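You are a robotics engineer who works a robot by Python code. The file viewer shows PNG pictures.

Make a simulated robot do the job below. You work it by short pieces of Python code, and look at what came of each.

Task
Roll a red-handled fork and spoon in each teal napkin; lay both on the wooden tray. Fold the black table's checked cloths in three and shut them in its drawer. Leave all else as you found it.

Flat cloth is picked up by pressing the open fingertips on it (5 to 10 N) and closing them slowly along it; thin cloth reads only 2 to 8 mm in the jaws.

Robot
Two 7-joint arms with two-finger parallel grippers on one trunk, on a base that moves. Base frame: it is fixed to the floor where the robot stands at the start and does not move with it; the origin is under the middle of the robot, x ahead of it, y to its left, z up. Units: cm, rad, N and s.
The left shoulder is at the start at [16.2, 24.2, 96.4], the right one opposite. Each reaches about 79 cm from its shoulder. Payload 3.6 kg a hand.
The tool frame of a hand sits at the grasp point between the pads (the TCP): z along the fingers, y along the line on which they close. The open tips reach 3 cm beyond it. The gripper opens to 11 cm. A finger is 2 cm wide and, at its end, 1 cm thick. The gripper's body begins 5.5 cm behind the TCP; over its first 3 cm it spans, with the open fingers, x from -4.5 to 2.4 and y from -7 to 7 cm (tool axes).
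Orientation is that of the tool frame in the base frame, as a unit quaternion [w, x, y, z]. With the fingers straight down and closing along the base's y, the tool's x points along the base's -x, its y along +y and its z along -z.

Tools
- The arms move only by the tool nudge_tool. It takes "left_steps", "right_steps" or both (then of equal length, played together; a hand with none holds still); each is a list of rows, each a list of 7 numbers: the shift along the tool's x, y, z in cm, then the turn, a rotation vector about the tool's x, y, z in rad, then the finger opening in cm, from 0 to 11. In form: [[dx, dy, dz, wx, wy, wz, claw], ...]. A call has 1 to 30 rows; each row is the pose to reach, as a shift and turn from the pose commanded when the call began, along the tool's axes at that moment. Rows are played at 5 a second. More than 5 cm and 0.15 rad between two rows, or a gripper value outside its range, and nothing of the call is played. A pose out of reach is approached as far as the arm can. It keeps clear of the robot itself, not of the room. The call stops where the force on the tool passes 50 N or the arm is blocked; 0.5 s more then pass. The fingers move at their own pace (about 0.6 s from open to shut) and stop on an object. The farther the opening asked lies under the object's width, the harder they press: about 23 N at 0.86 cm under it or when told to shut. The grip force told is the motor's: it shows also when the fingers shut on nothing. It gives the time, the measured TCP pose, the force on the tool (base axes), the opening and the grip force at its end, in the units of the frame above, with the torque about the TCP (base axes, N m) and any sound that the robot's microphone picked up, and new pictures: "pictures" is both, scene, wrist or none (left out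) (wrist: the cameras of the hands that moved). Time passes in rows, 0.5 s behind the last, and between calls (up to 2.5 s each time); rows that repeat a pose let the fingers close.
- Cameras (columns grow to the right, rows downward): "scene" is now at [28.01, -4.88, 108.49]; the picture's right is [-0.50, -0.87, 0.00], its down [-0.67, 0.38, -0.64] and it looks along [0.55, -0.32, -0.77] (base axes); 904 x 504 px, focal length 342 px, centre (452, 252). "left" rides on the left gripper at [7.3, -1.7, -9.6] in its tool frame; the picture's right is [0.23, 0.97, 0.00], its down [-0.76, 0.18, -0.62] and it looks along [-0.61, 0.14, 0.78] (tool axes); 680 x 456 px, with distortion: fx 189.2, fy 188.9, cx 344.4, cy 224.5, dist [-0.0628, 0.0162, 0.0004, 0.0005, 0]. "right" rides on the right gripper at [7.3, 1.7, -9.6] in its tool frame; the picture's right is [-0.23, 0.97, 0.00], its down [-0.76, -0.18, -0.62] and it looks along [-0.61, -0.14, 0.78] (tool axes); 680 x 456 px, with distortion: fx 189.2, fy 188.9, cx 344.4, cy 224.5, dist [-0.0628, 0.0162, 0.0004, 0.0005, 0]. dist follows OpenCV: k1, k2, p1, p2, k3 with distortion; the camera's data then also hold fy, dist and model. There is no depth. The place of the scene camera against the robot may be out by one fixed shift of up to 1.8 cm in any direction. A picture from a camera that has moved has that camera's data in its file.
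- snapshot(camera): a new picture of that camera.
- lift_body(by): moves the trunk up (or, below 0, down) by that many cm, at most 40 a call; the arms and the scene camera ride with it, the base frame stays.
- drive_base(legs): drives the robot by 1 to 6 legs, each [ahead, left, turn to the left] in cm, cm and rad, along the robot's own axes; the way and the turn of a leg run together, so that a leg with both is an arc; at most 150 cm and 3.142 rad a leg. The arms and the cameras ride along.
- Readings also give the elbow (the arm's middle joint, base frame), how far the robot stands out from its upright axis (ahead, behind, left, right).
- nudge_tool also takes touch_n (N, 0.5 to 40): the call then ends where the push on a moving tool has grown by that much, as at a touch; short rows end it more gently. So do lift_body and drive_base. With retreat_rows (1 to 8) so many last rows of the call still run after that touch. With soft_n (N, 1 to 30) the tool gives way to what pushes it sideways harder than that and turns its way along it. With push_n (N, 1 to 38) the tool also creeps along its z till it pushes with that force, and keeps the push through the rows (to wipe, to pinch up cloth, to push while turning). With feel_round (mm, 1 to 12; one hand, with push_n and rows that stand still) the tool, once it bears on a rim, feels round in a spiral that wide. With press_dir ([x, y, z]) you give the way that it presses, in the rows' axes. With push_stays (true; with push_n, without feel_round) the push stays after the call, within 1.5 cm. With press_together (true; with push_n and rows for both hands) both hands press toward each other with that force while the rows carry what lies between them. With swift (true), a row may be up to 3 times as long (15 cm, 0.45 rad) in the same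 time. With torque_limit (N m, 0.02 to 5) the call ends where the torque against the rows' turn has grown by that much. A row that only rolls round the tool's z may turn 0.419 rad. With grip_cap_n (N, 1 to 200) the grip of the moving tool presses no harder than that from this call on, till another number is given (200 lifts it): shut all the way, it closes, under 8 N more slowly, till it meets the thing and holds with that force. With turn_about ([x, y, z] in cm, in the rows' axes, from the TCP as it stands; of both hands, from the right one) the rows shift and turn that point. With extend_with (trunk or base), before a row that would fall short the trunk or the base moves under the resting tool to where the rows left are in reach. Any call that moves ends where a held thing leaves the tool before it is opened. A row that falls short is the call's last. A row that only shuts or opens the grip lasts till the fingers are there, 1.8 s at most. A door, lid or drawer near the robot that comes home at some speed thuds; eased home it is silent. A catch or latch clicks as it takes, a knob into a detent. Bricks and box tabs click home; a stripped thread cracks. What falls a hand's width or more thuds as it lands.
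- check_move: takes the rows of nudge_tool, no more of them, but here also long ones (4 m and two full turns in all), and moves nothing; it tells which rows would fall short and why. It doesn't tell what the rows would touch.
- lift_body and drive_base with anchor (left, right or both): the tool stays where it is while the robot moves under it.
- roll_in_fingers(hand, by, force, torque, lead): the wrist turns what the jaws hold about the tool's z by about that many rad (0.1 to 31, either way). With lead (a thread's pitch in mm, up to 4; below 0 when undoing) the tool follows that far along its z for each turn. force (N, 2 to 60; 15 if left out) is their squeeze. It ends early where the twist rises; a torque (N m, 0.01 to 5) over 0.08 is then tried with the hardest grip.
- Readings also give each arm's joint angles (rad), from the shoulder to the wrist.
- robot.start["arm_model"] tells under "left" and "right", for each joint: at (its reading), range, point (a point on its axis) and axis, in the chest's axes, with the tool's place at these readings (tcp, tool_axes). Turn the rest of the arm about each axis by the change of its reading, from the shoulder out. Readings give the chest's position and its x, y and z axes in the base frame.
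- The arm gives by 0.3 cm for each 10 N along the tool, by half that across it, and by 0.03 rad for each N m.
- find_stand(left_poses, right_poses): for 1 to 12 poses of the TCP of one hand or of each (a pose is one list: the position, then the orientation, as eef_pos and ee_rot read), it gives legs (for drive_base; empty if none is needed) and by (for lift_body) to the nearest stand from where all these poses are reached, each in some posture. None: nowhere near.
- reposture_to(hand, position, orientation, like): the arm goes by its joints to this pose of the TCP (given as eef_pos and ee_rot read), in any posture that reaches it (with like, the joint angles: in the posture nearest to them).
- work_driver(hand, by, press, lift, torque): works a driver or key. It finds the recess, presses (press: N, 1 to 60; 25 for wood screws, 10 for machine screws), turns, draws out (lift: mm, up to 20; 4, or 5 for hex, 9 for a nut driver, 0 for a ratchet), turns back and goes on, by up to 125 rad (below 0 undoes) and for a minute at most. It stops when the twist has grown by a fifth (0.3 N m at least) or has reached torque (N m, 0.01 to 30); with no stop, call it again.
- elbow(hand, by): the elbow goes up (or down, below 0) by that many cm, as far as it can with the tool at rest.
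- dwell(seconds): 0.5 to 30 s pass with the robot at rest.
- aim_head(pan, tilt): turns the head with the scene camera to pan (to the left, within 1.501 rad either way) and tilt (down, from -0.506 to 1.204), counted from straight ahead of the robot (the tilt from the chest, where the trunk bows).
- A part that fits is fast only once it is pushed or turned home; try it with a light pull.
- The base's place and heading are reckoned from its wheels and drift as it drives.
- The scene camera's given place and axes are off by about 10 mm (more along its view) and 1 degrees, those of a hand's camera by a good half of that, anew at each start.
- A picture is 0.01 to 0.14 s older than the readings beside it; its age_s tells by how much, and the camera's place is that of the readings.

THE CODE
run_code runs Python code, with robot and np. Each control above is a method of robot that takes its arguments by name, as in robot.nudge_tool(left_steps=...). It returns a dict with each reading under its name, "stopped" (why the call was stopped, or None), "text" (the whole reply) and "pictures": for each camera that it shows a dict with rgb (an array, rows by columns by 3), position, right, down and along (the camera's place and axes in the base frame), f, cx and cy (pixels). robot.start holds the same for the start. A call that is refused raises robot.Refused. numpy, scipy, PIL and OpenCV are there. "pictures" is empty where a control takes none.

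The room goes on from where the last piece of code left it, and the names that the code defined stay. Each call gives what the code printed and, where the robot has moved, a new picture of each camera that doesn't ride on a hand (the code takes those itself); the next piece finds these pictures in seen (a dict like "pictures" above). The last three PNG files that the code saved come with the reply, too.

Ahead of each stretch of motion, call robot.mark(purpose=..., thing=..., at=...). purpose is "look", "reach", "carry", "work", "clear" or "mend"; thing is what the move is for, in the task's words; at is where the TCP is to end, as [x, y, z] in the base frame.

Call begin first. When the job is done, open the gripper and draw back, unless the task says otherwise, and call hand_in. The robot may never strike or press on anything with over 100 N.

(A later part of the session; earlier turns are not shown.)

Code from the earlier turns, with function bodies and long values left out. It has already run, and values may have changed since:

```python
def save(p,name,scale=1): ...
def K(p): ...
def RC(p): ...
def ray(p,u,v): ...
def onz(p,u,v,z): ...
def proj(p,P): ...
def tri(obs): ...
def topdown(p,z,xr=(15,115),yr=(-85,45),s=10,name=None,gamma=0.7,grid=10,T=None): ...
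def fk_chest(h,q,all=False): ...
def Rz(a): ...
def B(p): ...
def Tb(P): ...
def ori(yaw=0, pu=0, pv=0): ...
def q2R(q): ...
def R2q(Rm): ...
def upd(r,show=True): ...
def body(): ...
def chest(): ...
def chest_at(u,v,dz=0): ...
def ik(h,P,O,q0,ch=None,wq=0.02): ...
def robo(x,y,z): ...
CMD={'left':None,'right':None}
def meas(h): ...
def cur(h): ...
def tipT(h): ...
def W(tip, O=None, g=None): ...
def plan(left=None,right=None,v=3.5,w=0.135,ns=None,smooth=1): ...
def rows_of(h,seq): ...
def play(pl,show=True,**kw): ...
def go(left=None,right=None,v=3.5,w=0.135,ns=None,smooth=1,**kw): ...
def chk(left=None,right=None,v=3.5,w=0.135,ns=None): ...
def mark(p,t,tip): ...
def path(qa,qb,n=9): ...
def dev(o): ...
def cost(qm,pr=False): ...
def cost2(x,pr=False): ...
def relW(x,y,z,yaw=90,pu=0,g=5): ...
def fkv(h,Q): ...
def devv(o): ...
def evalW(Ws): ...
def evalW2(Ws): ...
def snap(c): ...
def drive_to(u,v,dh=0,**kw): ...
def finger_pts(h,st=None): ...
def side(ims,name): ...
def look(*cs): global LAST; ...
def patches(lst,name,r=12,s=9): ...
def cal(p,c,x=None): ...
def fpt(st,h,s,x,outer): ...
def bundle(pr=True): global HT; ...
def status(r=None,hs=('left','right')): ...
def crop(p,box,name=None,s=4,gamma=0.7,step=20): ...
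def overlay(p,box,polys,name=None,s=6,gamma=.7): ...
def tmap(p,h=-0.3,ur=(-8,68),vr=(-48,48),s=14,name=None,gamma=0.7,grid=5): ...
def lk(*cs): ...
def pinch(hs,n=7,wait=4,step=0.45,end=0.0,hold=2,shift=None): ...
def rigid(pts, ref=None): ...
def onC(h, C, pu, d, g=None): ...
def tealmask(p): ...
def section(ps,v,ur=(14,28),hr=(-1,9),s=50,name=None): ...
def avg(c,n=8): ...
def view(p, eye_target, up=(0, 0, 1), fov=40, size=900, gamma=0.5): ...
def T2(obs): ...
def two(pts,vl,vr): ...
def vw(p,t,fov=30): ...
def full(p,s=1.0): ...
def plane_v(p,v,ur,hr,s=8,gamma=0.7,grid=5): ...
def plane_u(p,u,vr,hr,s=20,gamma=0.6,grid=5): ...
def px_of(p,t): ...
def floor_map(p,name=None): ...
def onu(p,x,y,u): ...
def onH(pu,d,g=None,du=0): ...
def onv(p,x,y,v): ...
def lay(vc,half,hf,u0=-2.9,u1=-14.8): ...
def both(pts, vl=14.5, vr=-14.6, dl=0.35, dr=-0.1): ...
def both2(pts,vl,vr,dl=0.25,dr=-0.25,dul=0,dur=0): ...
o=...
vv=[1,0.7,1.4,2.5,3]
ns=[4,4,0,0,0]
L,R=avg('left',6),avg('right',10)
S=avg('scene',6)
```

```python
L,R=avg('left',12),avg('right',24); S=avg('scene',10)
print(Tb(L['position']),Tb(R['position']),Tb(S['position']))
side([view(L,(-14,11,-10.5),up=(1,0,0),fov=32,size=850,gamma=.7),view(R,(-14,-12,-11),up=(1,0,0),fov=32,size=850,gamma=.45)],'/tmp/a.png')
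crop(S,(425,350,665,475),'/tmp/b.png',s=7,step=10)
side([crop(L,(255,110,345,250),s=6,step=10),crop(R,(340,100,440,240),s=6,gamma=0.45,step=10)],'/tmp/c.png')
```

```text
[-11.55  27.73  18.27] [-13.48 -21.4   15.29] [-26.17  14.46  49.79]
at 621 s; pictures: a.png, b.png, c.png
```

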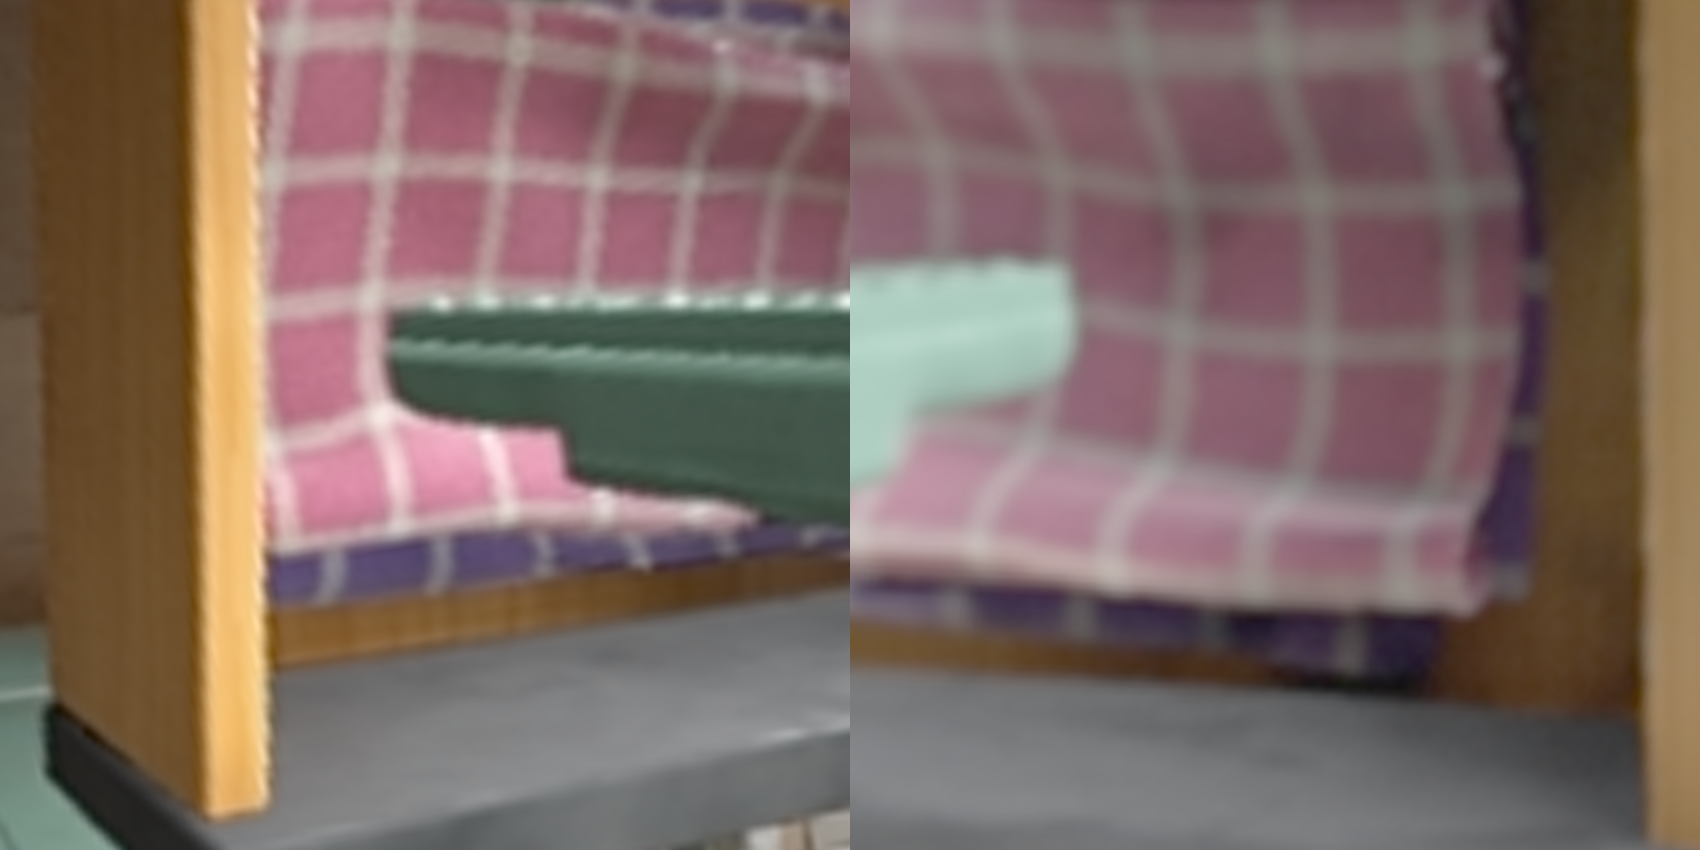

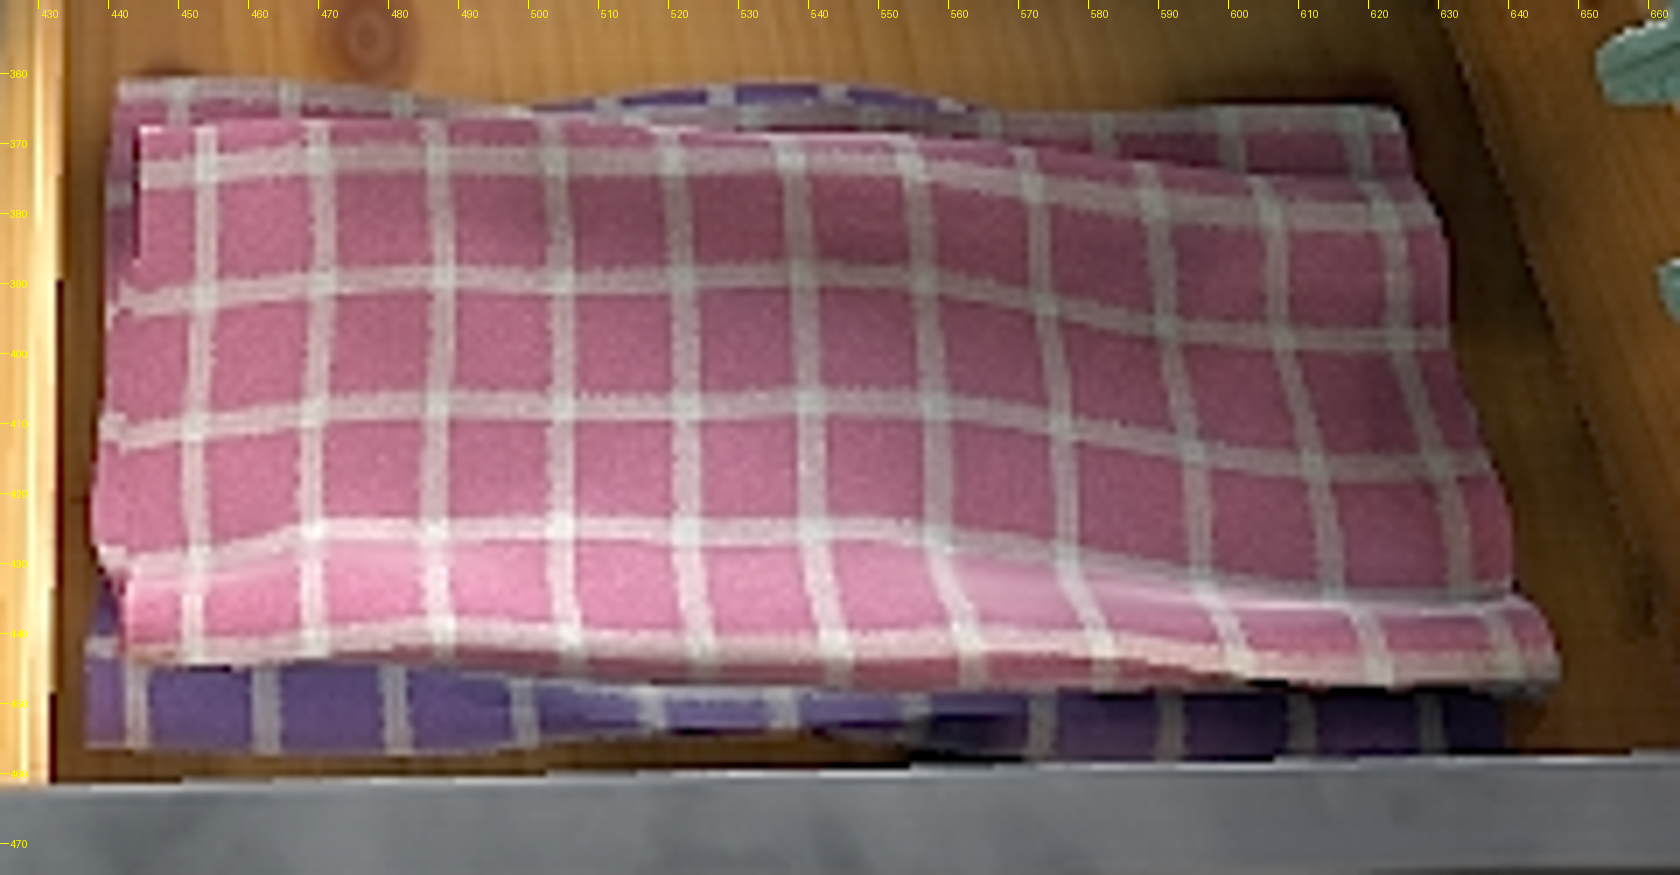

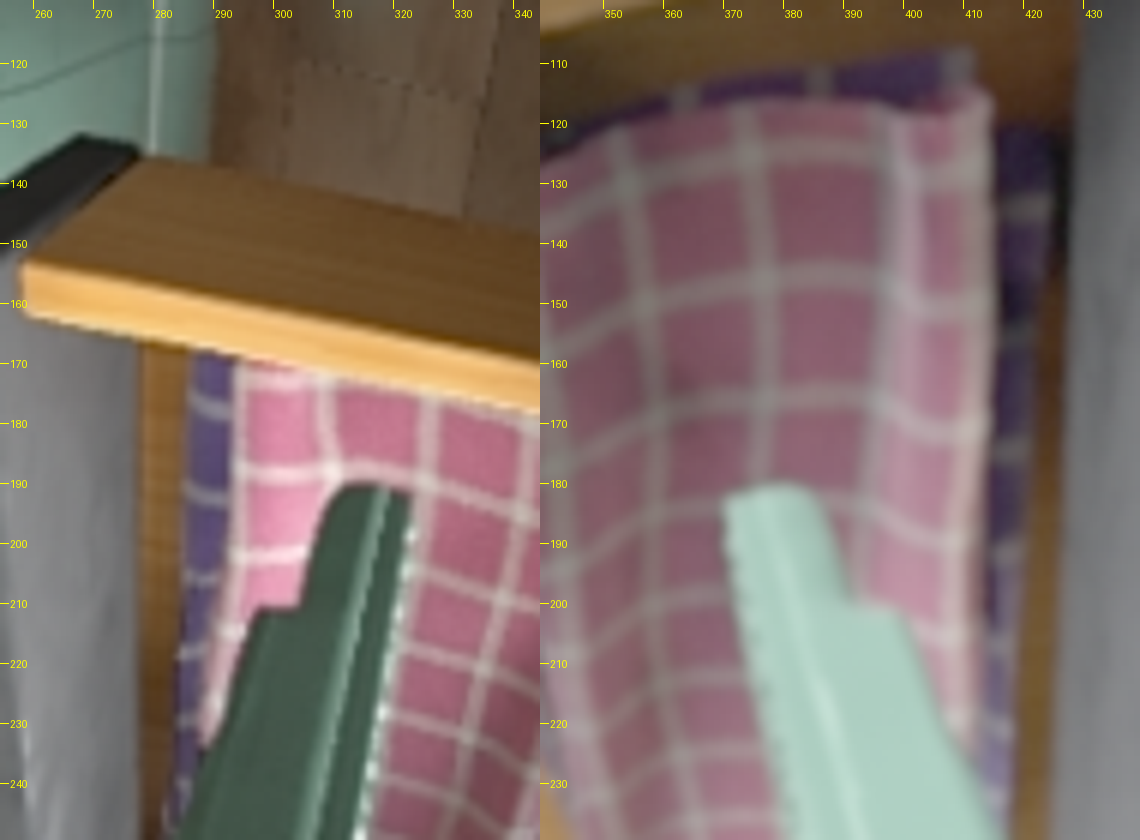

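```python
print('crease',T2([(S,601,444),(R,410,171)]),T2([(S,639,444),(R,411,129)]),T2([(S,562,441),(R,408,205)]),T2([(S,469,441.5),(L,294.5,188)]))
print('flat',T2([(S,594,414),(R,376,166.5)]),T2([(S,630,416),(R,375,124)]),T2([(S,469,408),(L,325,190)]))
print('far',T2([(S,589,379),(R,*px_of(R,(-6.8,-9,-11.3)))]))
status(); body()
```

```text
crease (array([-16.8,  -8.8, -10.7]), [0.09, 0.09]) (array([-16.9, -14.5, -10.3]), [0.04, 0.04]) (array([-16.4,  -2.9, -10.8]), [0.05, 0.05]) (array([-16.4,  11.7, -10.5]), [0.17, 0.17])
flat (array([-12.1,  -9.5, -12.4]), [0.09, 0.09]) (array([-12.5, -15.4, -12.3]), [0.05, 0.05]) (array([-11.2,  11.5, -12. ]), [0.07, 0.07])
far (array([ -7. ,  -9.4, -10.5]), [0.03, 0.03])
t 620.8 stopped: None
  l tip [-10.01  20.02   6.01] z [-0.  0. -1.] x [0. 1. 0.] F [ 0.63 -0.05 -0.2 ] w 2.92 gf 0.0 elb [-12.  48.  22.] q [ 1.2  0.4 -1.3  2.1  1.9 -2.3  0.8]
  r tip [-10.86 -14.07   3.5 ] z [ 0.14  0.   -0.99] x [ 0. -1. -0.] F [ 0.39  0.09 -0.2 ] w 2.88 gf 0.1 elb [-31. -37.  27.] q [ 0.5  1.2 -0.7  2.4  1.5 -1.8  0. ]
  extra {'left_mean force': [-0.82, -0.88, 5.71], 'right_mean force': [-1.23, 1.39, 6.67], 'right hand out of reach, approached as far as the arm can': "row 3 (row 3: the arm would meet the robot's body; short by 0.8 cm and 0.052 rad)"}
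base uv [-47.45  15.41] rel heading 0.0 chest [-39.32  15.32  39.12] axes [[0.9481, -0.2257, -0.2241], [0.2316, 0.9728, 0.0002], [0.218, -0.0522, 0.9746]] travel [-22.4, 53.9] out [44.0, 29.0, 39.0, 60.0] head [0.0, 0.92]
at 621 s; pictures: none, as the robot has not moved
```

```python
D=17.5
chk(right=[W((-28.4+D,-7,-2),ori(90,22),1),W((-27.3+D,-0.5,-9.6),ori(90,36),0),W((-2+D,-0.5,-9.6),ori(90,38),0)])
mark('reach','drawer handle',(-27.3,-0.5,-9.6))
r=drive_to(-47.45-D,15.4)
L,R=avg('left',4),avg('right',8); S=avg('scene',4)
tmap(S,-8.4,(-32,4),(-24,24),s=26,name='/tmp/a.png',grid=2)
side([tmap(L,-2.3,(-34,2),(0,26),s=24,grid=2),tmap(R,-3.2,(-34,2),(-26,0),s=24,grid=2,gamma=0.5)],'/tmp/b.png')
full(R,1.8).save('/tmp/c.png')
```

```text
14 rows: every row is in reach
leg [-17.5   -0.01] 0.0
t 622.5 stopped: None
  l tip [-26.87  20.16   6.04] z [-0.  0. -1.] x [0. 1. 0.] F [ 0.46 -0.61  0.2 ] w 2.92 gf 0.1 elb [-29.  48.  22.] q [ 1.2  0.4 -1.3  2.1  1.9 -2.3  0.8]
  r tip [-27.68 -13.89   3.52] z [ 0.14  0.   -0.99] x [ 0. -1. -0.] F [ 0.46  0.21 -0.2 ] w 2.88 gf 0.1 elb [-48. -37.  27.] q [ 0.5  1.2 -0.7  2.4  1.5 -1.8  0. ]
base uv [-64.56  15.58] rel heading 0.002999999999999975 chest [-56.21  15.44  39.12] axes [[0.9488, -0.2234, -0.2234], [0.2292, 0.9734, 0.0001], [0.2174, -0.0513, 0.9747]] travel [-22.4, 53.9] out [44.0, 31.0, 39.0, 60.0] head [0.0, 0.92]
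at 623 s; pictures: scene, a.png, b.png, c.png
```

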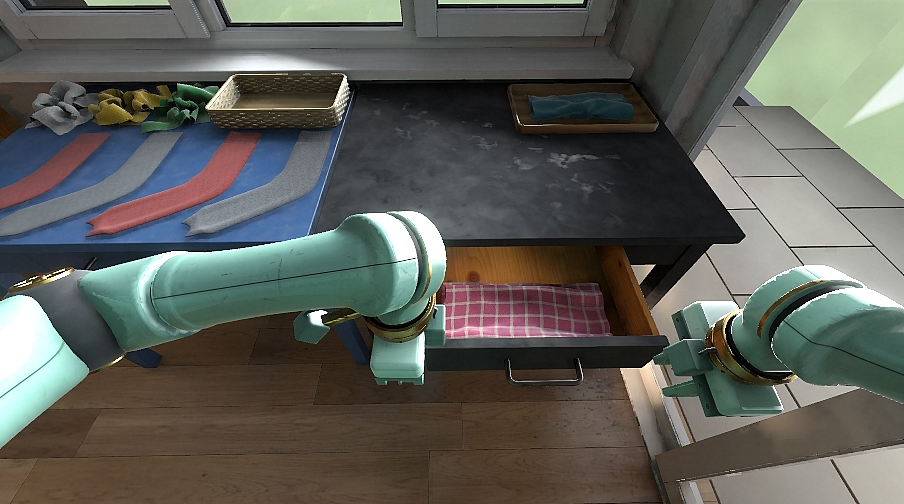

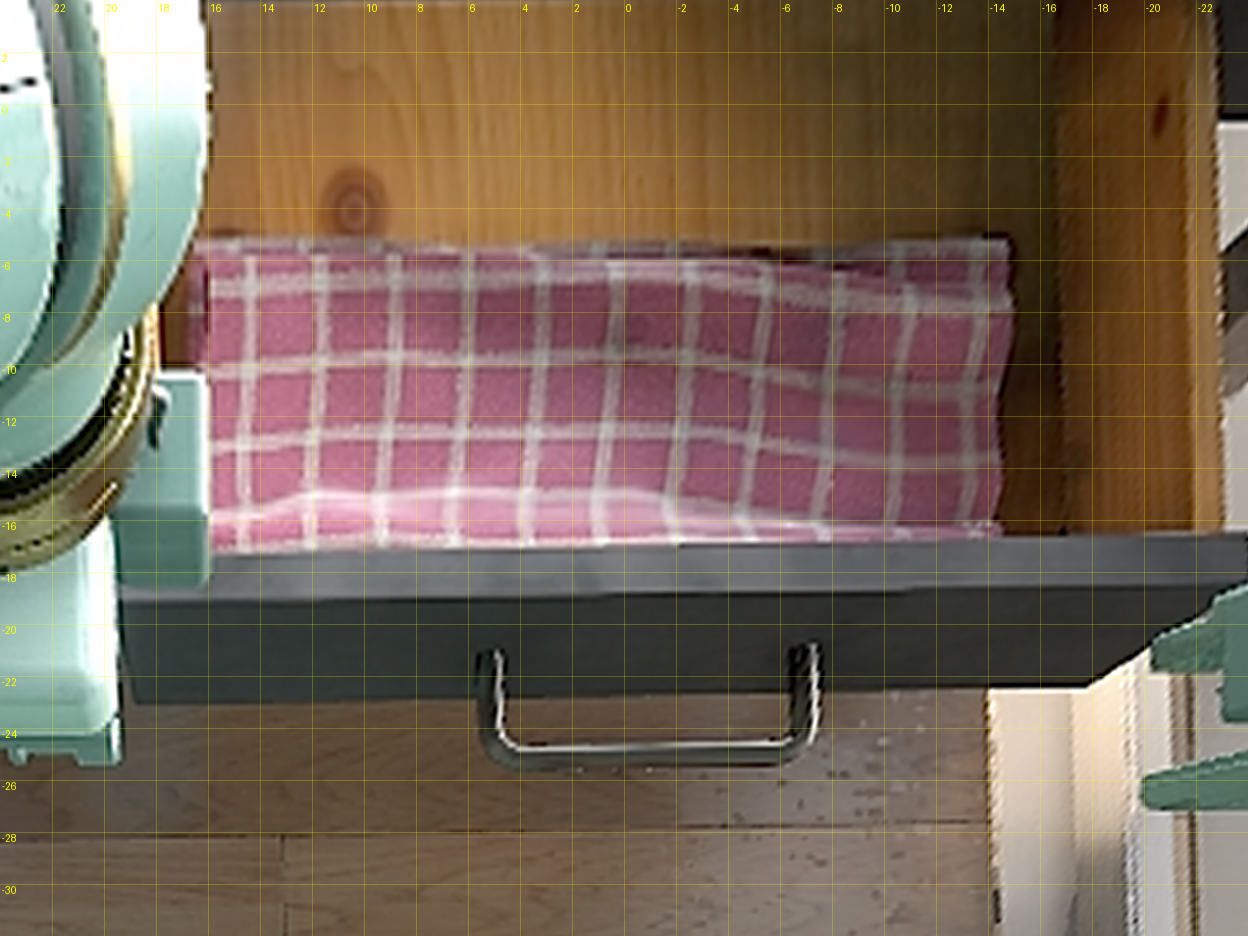

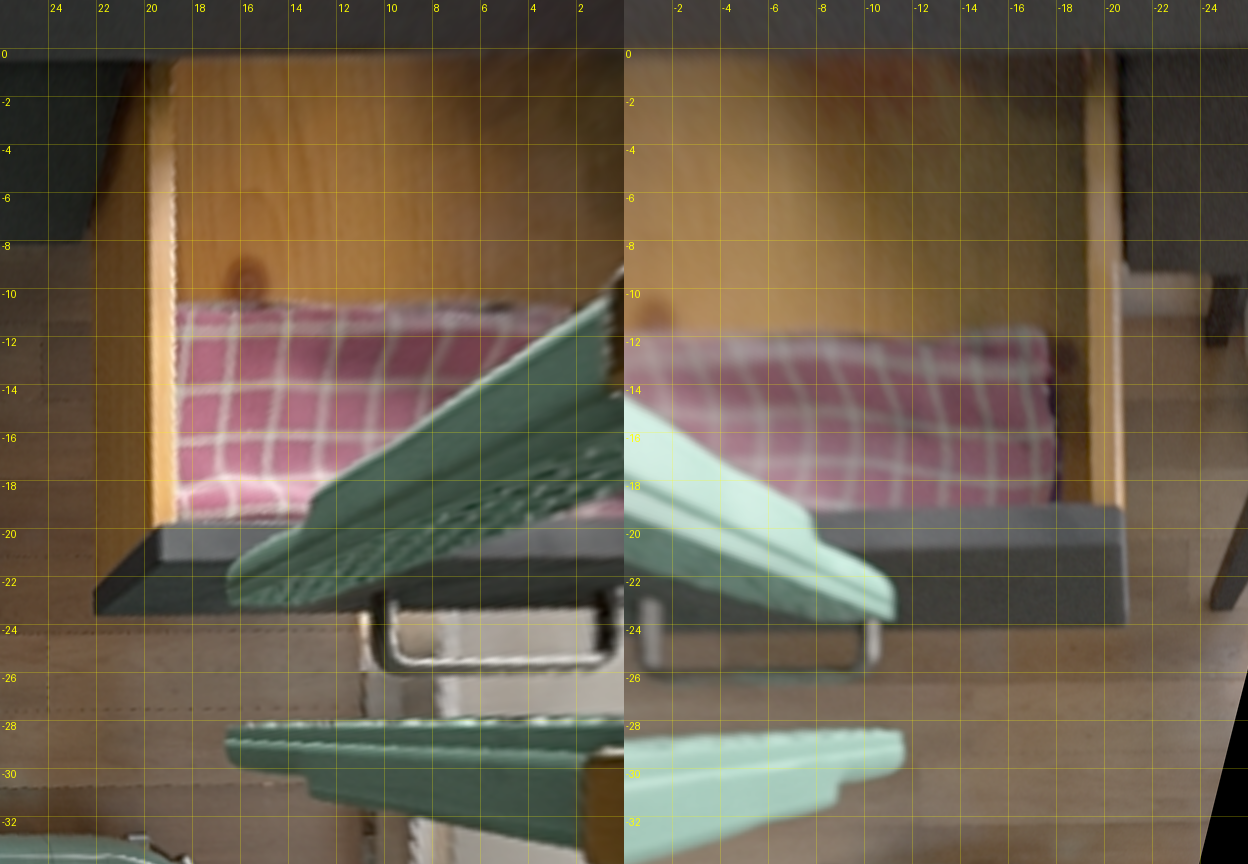

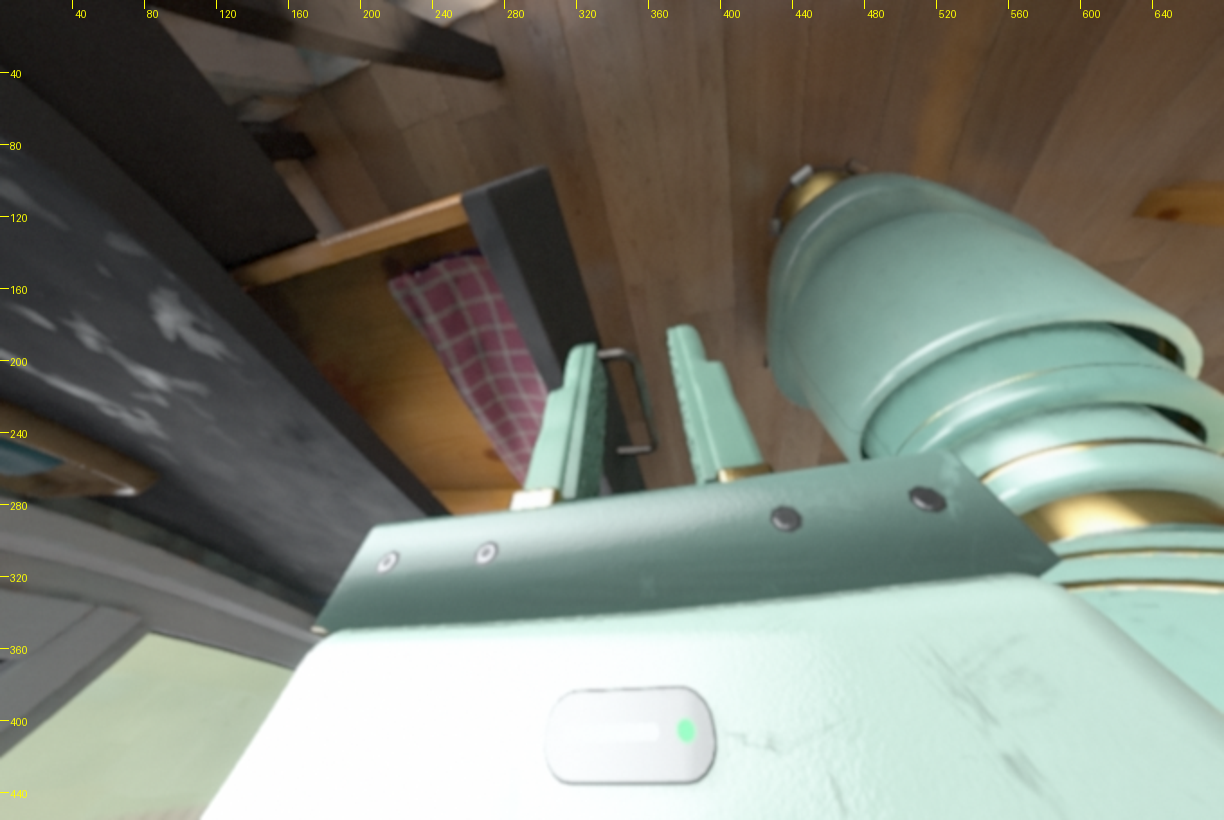

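```python
wp=[W((-28.0,-7,-2.5),ori(90,24),1),W((-27.6,-1.1,-9.3),ori(90,38),0),W((-26.2,-1.1,-10.9),ori(90,40),0),W((-24.2,-1.1,-10.9),ori(90,40),0),W((-7,-1.1,-10.9),ori(90,40),0),W((-4.4,-1.1,-10.9),ori(90,40),0)]
vv=[2.6,2.4,1.1,0.6,1.6,0.8]
chk(right=wp,v=vv)
go(right=wp[:3],v=vv[:3])
R=avg('right',4); crop(R,(240,120,460,300),'/tmp/a.png',s=4,gamma=0.5)
```

```text
29 rows: every row is in reach
t 624.9 stopped: None
  l tip [-26.84  20.16   6.01] z [-0.  0. -1.] x [0. 1. 0.] F [ 0.29 -0.34  0.3 ] w 2.92 gf 0.0 elb [-29.  48.  22.] q [ 1.2  0.4 -1.3  2.1  1.9 -2.3  0.8]
  r tip [-26.21  -1.08 -10.96] z [ 0.64 -0.   -0.77] x [ 0. -1.  0.] F [ 0.78  0.6  -0.7 ] w 0.0 gf 17.8 elb [-52. -27.  13.] q [ 0.3  0.7 -1.1  2.   0.  -1.4  0.2]
at 625 s; pictures: scene, a.png
```

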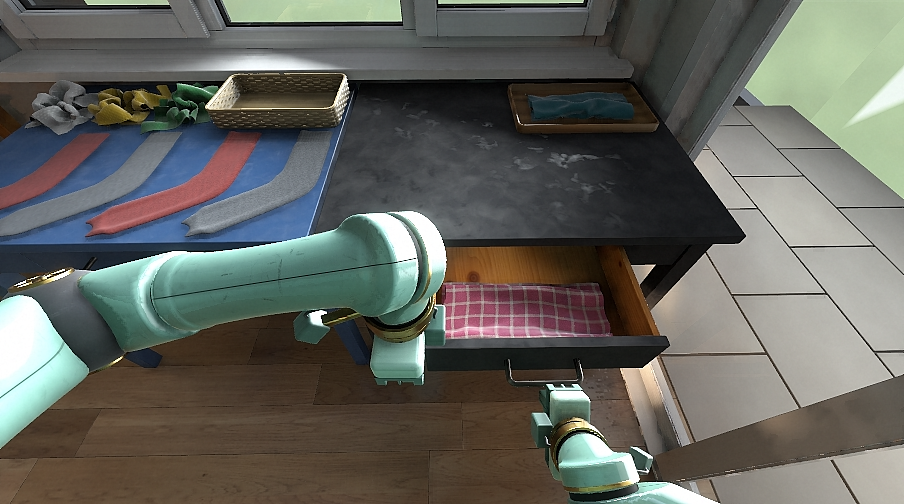

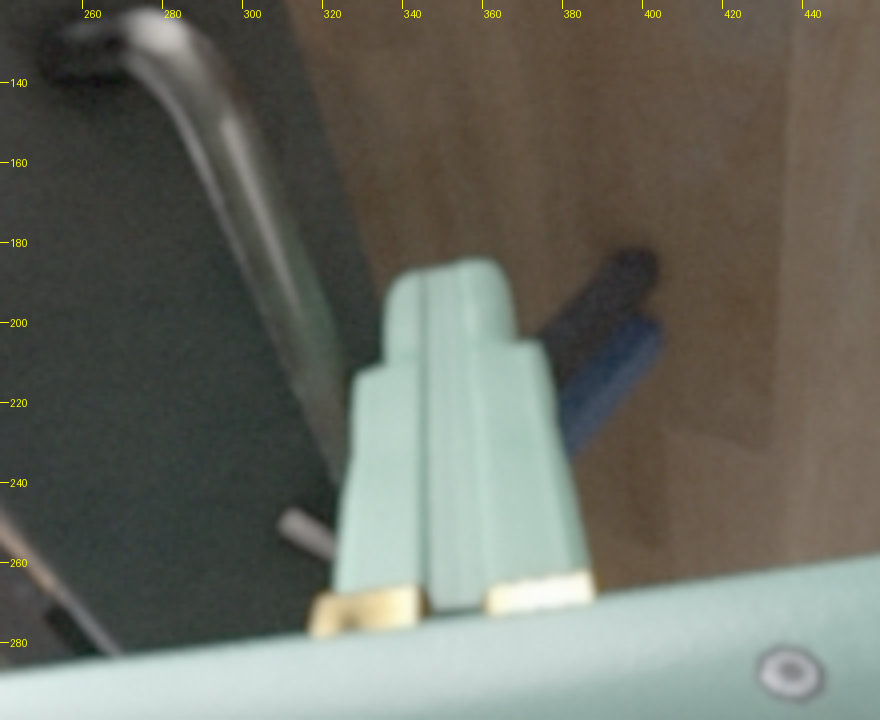

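```python
mark('work','drawer',(-1.3,-1.1,-10.9))
go(right=wp[3:],v=vv[3:])
R=avg('right',6); full(R,1.6).save('/tmp/a.png')
S=avg('scene',4); crop(S,(400,200,700,330),'/tmp/b.png',s=5,gamma=0.55)
```

```text
t 629.1 stopped: None
  l tip [-26.86  20.19   6.01] z [-0.  0. -1.] x [0. 1. 0.] F [ 0.44 -0.1   0.1 ] w 2.92 gf 0.1 elb [-29.  48.  22.] q [ 1.2  0.4 -1.3  2.1  1.9 -2.3  0.8]
  r tip [ -4.83  -0.86 -11.17] z [ 0.64  0.   -0.77] x [ 0. -1. -0.] F [-8.27  5.73 -5.3 ] w 0.0 gf 17.6 elb [-39. -20.  14.] q [ 0.7  0.5 -1.1  1.4  0.4 -1.1 -0.2]
at 629 s; pictures: scene, a.png, b.png
```

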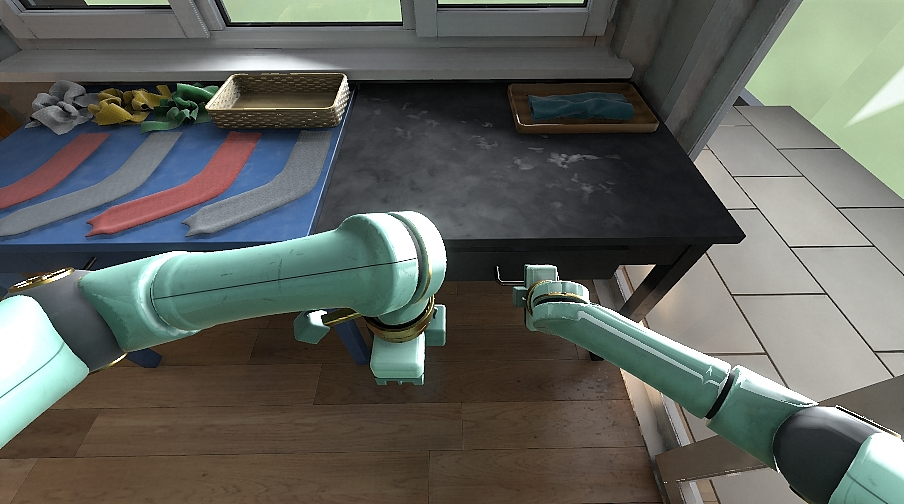

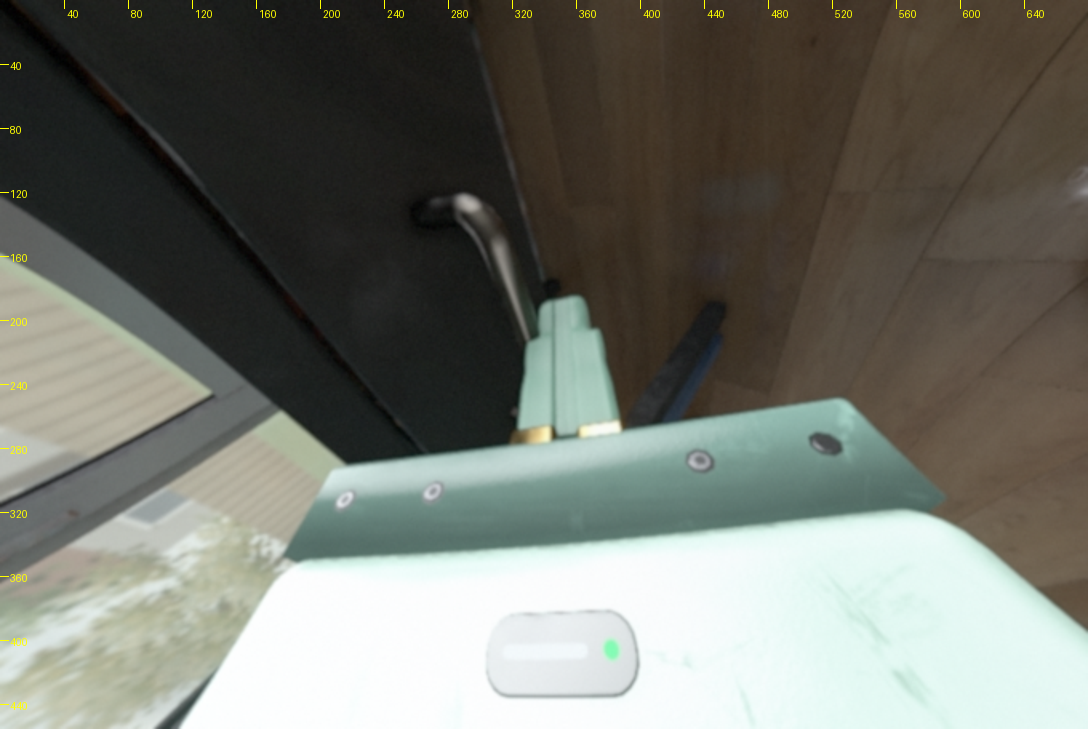

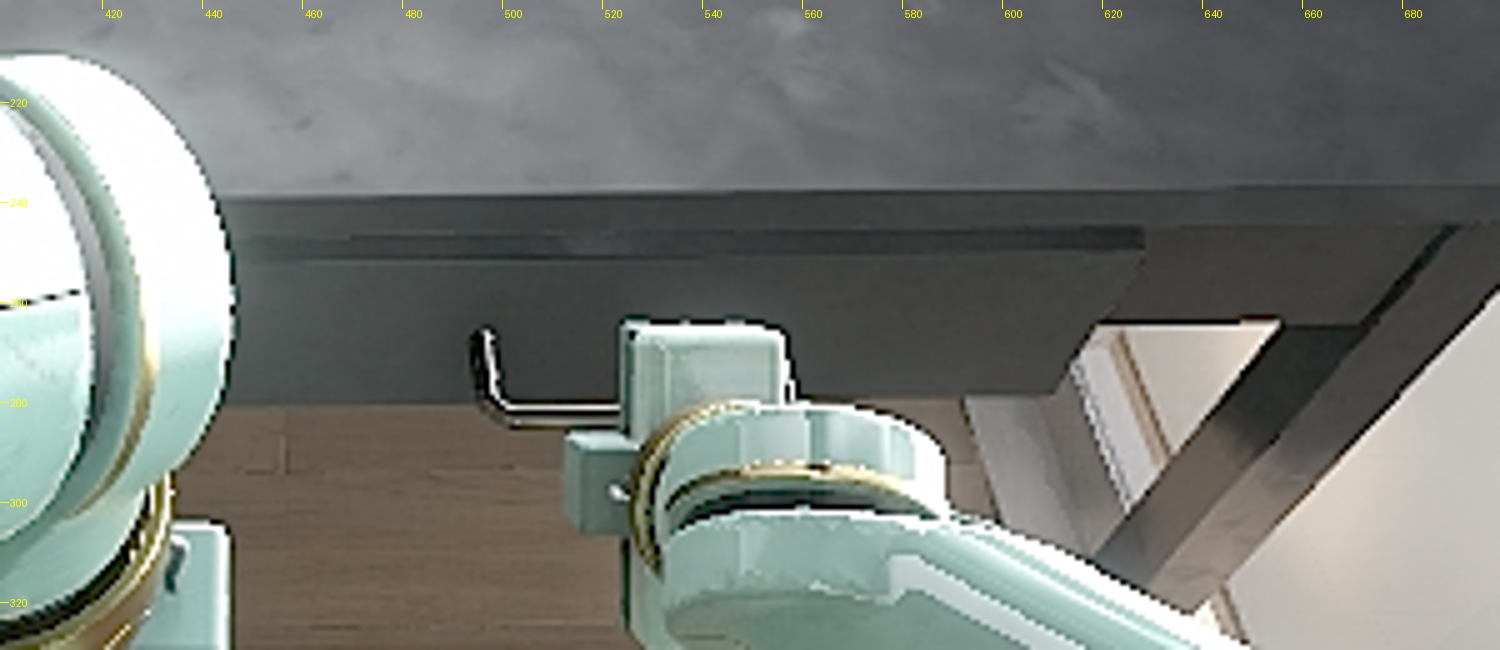

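```python
r=go(right=[W((0.2,-0.75,-10.9),ori(90,40),0)],v=0.25,touch_n=9,smooth=0)
print(r['text'][:600])
R=avg('right',6); full(R,1.6).save('/tmp/a.png')
S=avg('scene',4); crop(S,(400,200,700,330),'/tmp/b.png',s=5,gamma=0.55)
```

```text
t 633.2 stopped: stopped in row 18 (right hand): the force on the tool changed by as much as was asked; the commanded pose now lies on the row's line, as far along as the tool got
  l tip [-26.83  20.16   6.  ] z [-0.  0. -1.] x [0. 1. 0.] F [0.61 0.04 0.3 ] w 2.92 gf 0.2 elb [-29.  48.  22.] q [ 1.2  0.4 -1.3  2.1  1.9 -2.3  0.8]
  r tip [ -0.98  -0.83 -11.19] z [ 0.64  0.   -0.77] x [ 0. -1.  0.] F [-2.82 -0.68 -1.3 ] w 0.0 gf 18.3 elb [-36. -18.  15.] q [ 0.8  0.4 -1.1  1.3  0.4 -1.  -0.2]
  extra {'heard': 'thud'}
clock: 633.2
left_eef_pos: [21.38, -3.39, 81.0]
left_ee_rot: [-0.002, 0.786, 0.618, 0.0]
left_force: [0.6, -0.1, 0.3]
left_torque: [0.04, 0.09, 0.0]
left_gripper_width: 2.92
left_finger_force: 0.2
left_joint angles: [1.197, 0.37, -1.344, 2.08, 1.915, -2.299, 0.845]
left_elbow: [25.69, 24.6, 94.3]
right_eef_pos: [39.74, -29.39, 63.12]
right_ee_rot: [0.21, -0.584, 0.738, -0.266]
right_force: [-2.9, 0.0, -1.3]
right_torque: [-0.06, 0.02, -0.03]
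right_gripper_width: 0.0
right_finger_force: 18.3
right_joint angles: [0.834, 0.403, -1.105, 1.276, 0.407, -1.031, -0.236]
right_elbow: [3.38, -38.81, 87.
at 633 s; pictures: scene, a.png, b.png
```

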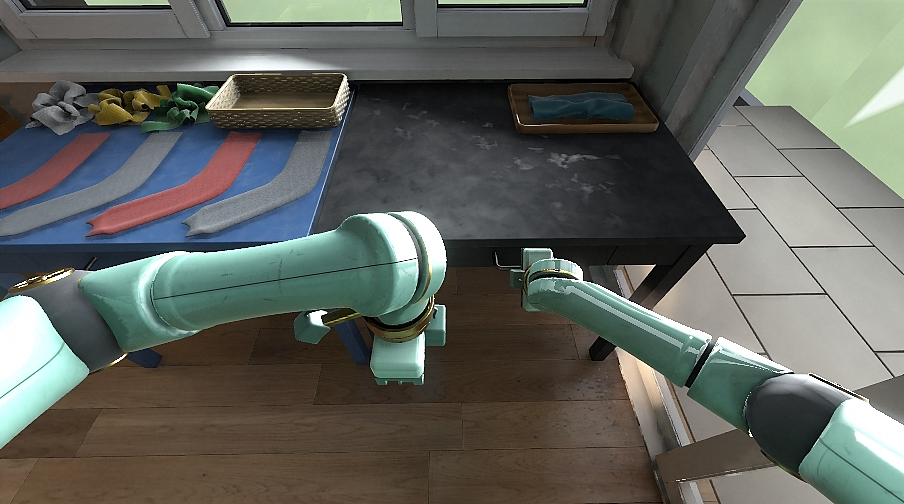

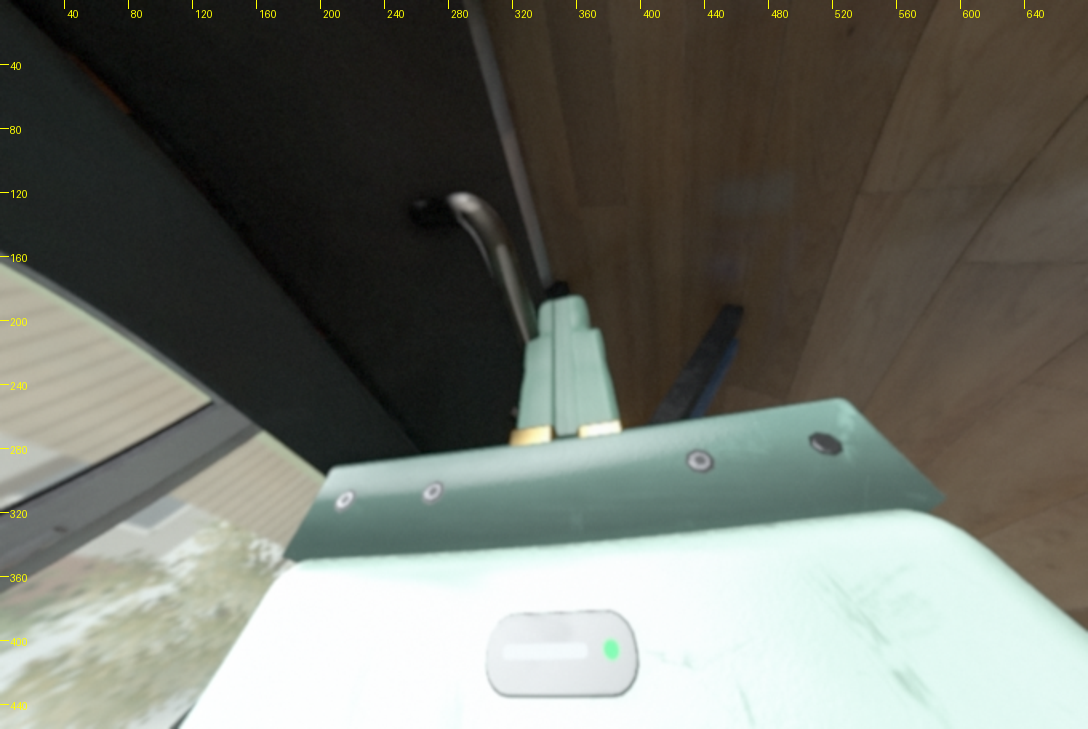

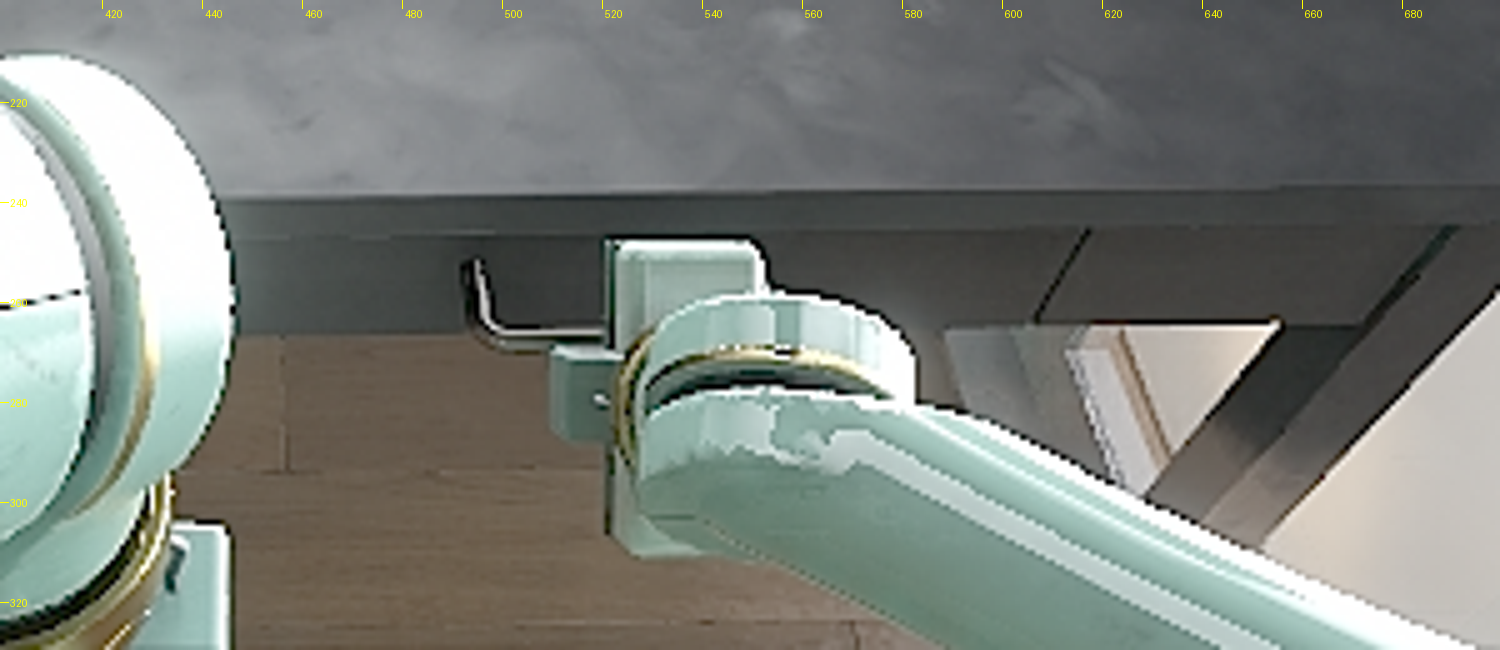

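```python
mark('clear','drawer',(-20,-12,2))
CMD['right']=None
wp=[W((-5,-0.9,-10.6),ori(90,40),0),W((-12,-4,-6),ori(90,32),3),W((-19,-13,2),ori(90,18),6)]
chk(right=wp,v=[1.5,3,3])
go(right=wp,left=[None,W((-26.85,23,6),ori(-90),4.5),W((-26.85,30,6),ori(-90),6)],v=[1.5,3,3])
S=avg('scene',12); R=avg('right',10)
crop(S,(300,200,760,330),'/tmp/a.png',s=3.6,gamma=0.55)
crop(S,(490,70,680,145),'/tmp/b.png',s=9,gamma=0.55)
full(R,1.8).save('/tmp/c.png')
```

```text
11 rows: every row is in reach
t 635.8 stopped: None
  l tip [-26.88  30.02   5.96] z [ 0. -0. -1.] x [ 0.  1. -0.] F [ 0.41 -0.    0.2 ] w 6.03 gf 0.1 elb [-34.  58.  23.] q [ 1.1  0.7 -1.2  2.3  1.9 -2.2  0.6]
  r tip [-19.13 -12.9    2.12] z [ 0.32 -0.   -0.95] x [-0. -1.  0.] F [ 0.83  0.4  -0.4 ] w 6.03 gf 0.1 elb [-45. -35.  24.] q [ 0.7  1.1 -0.9  2.2  1.2 -1.7 -0.1]
at 636 s; pictures: scene, a.png, b.png, c.png
```

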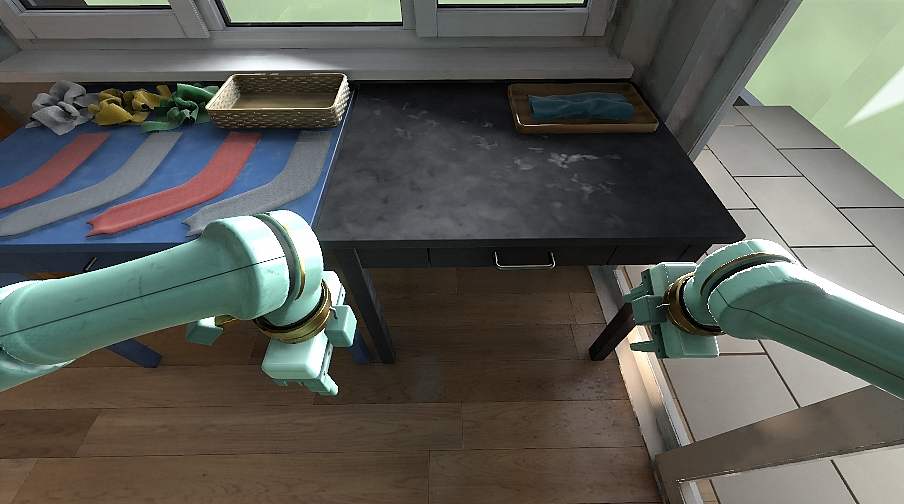

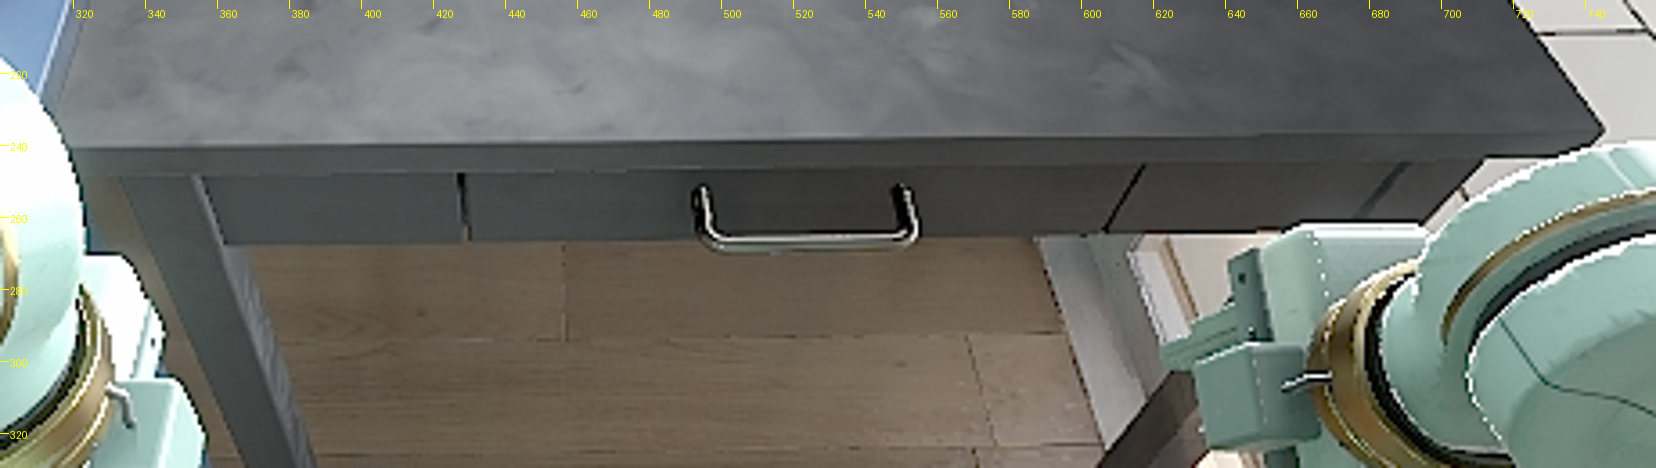

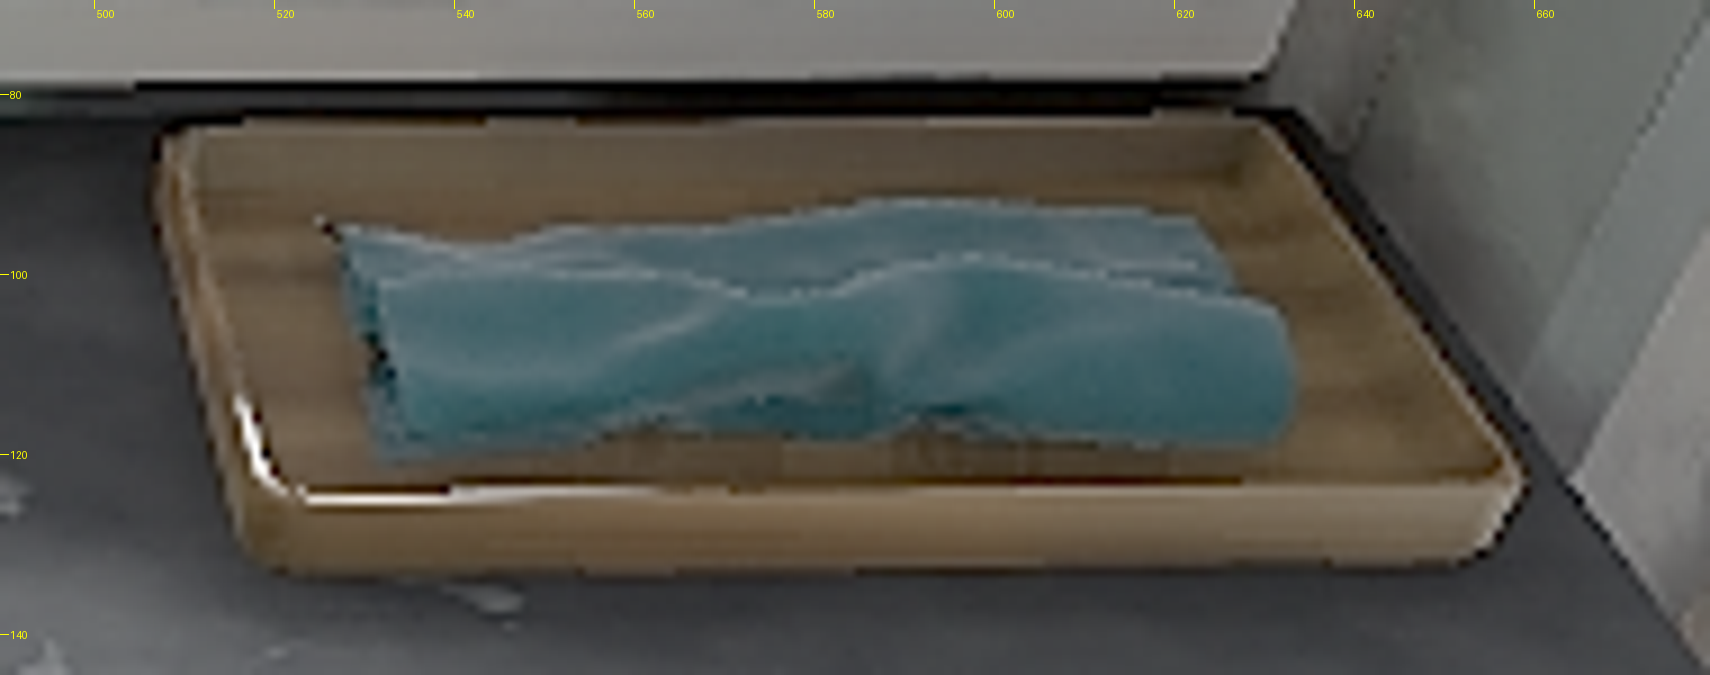

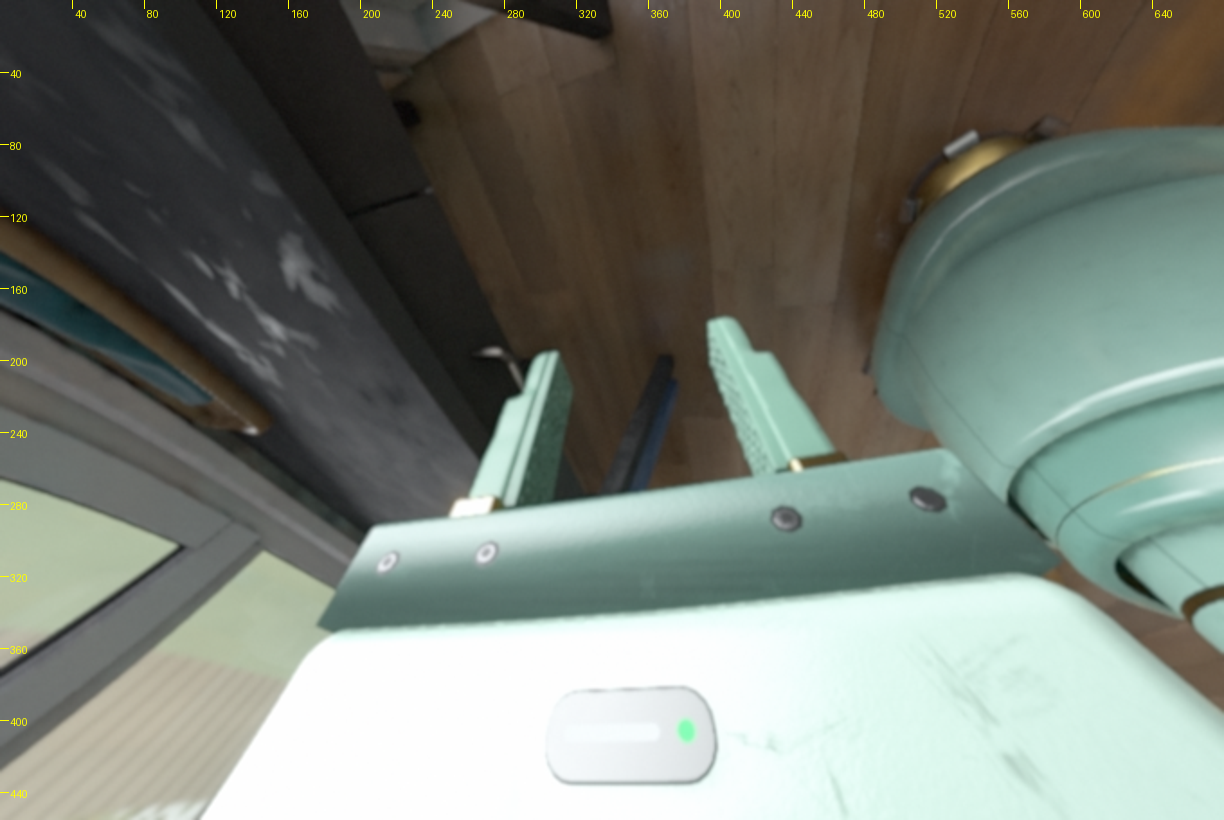

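Request:
hand_in()

```text
Handed in.
```

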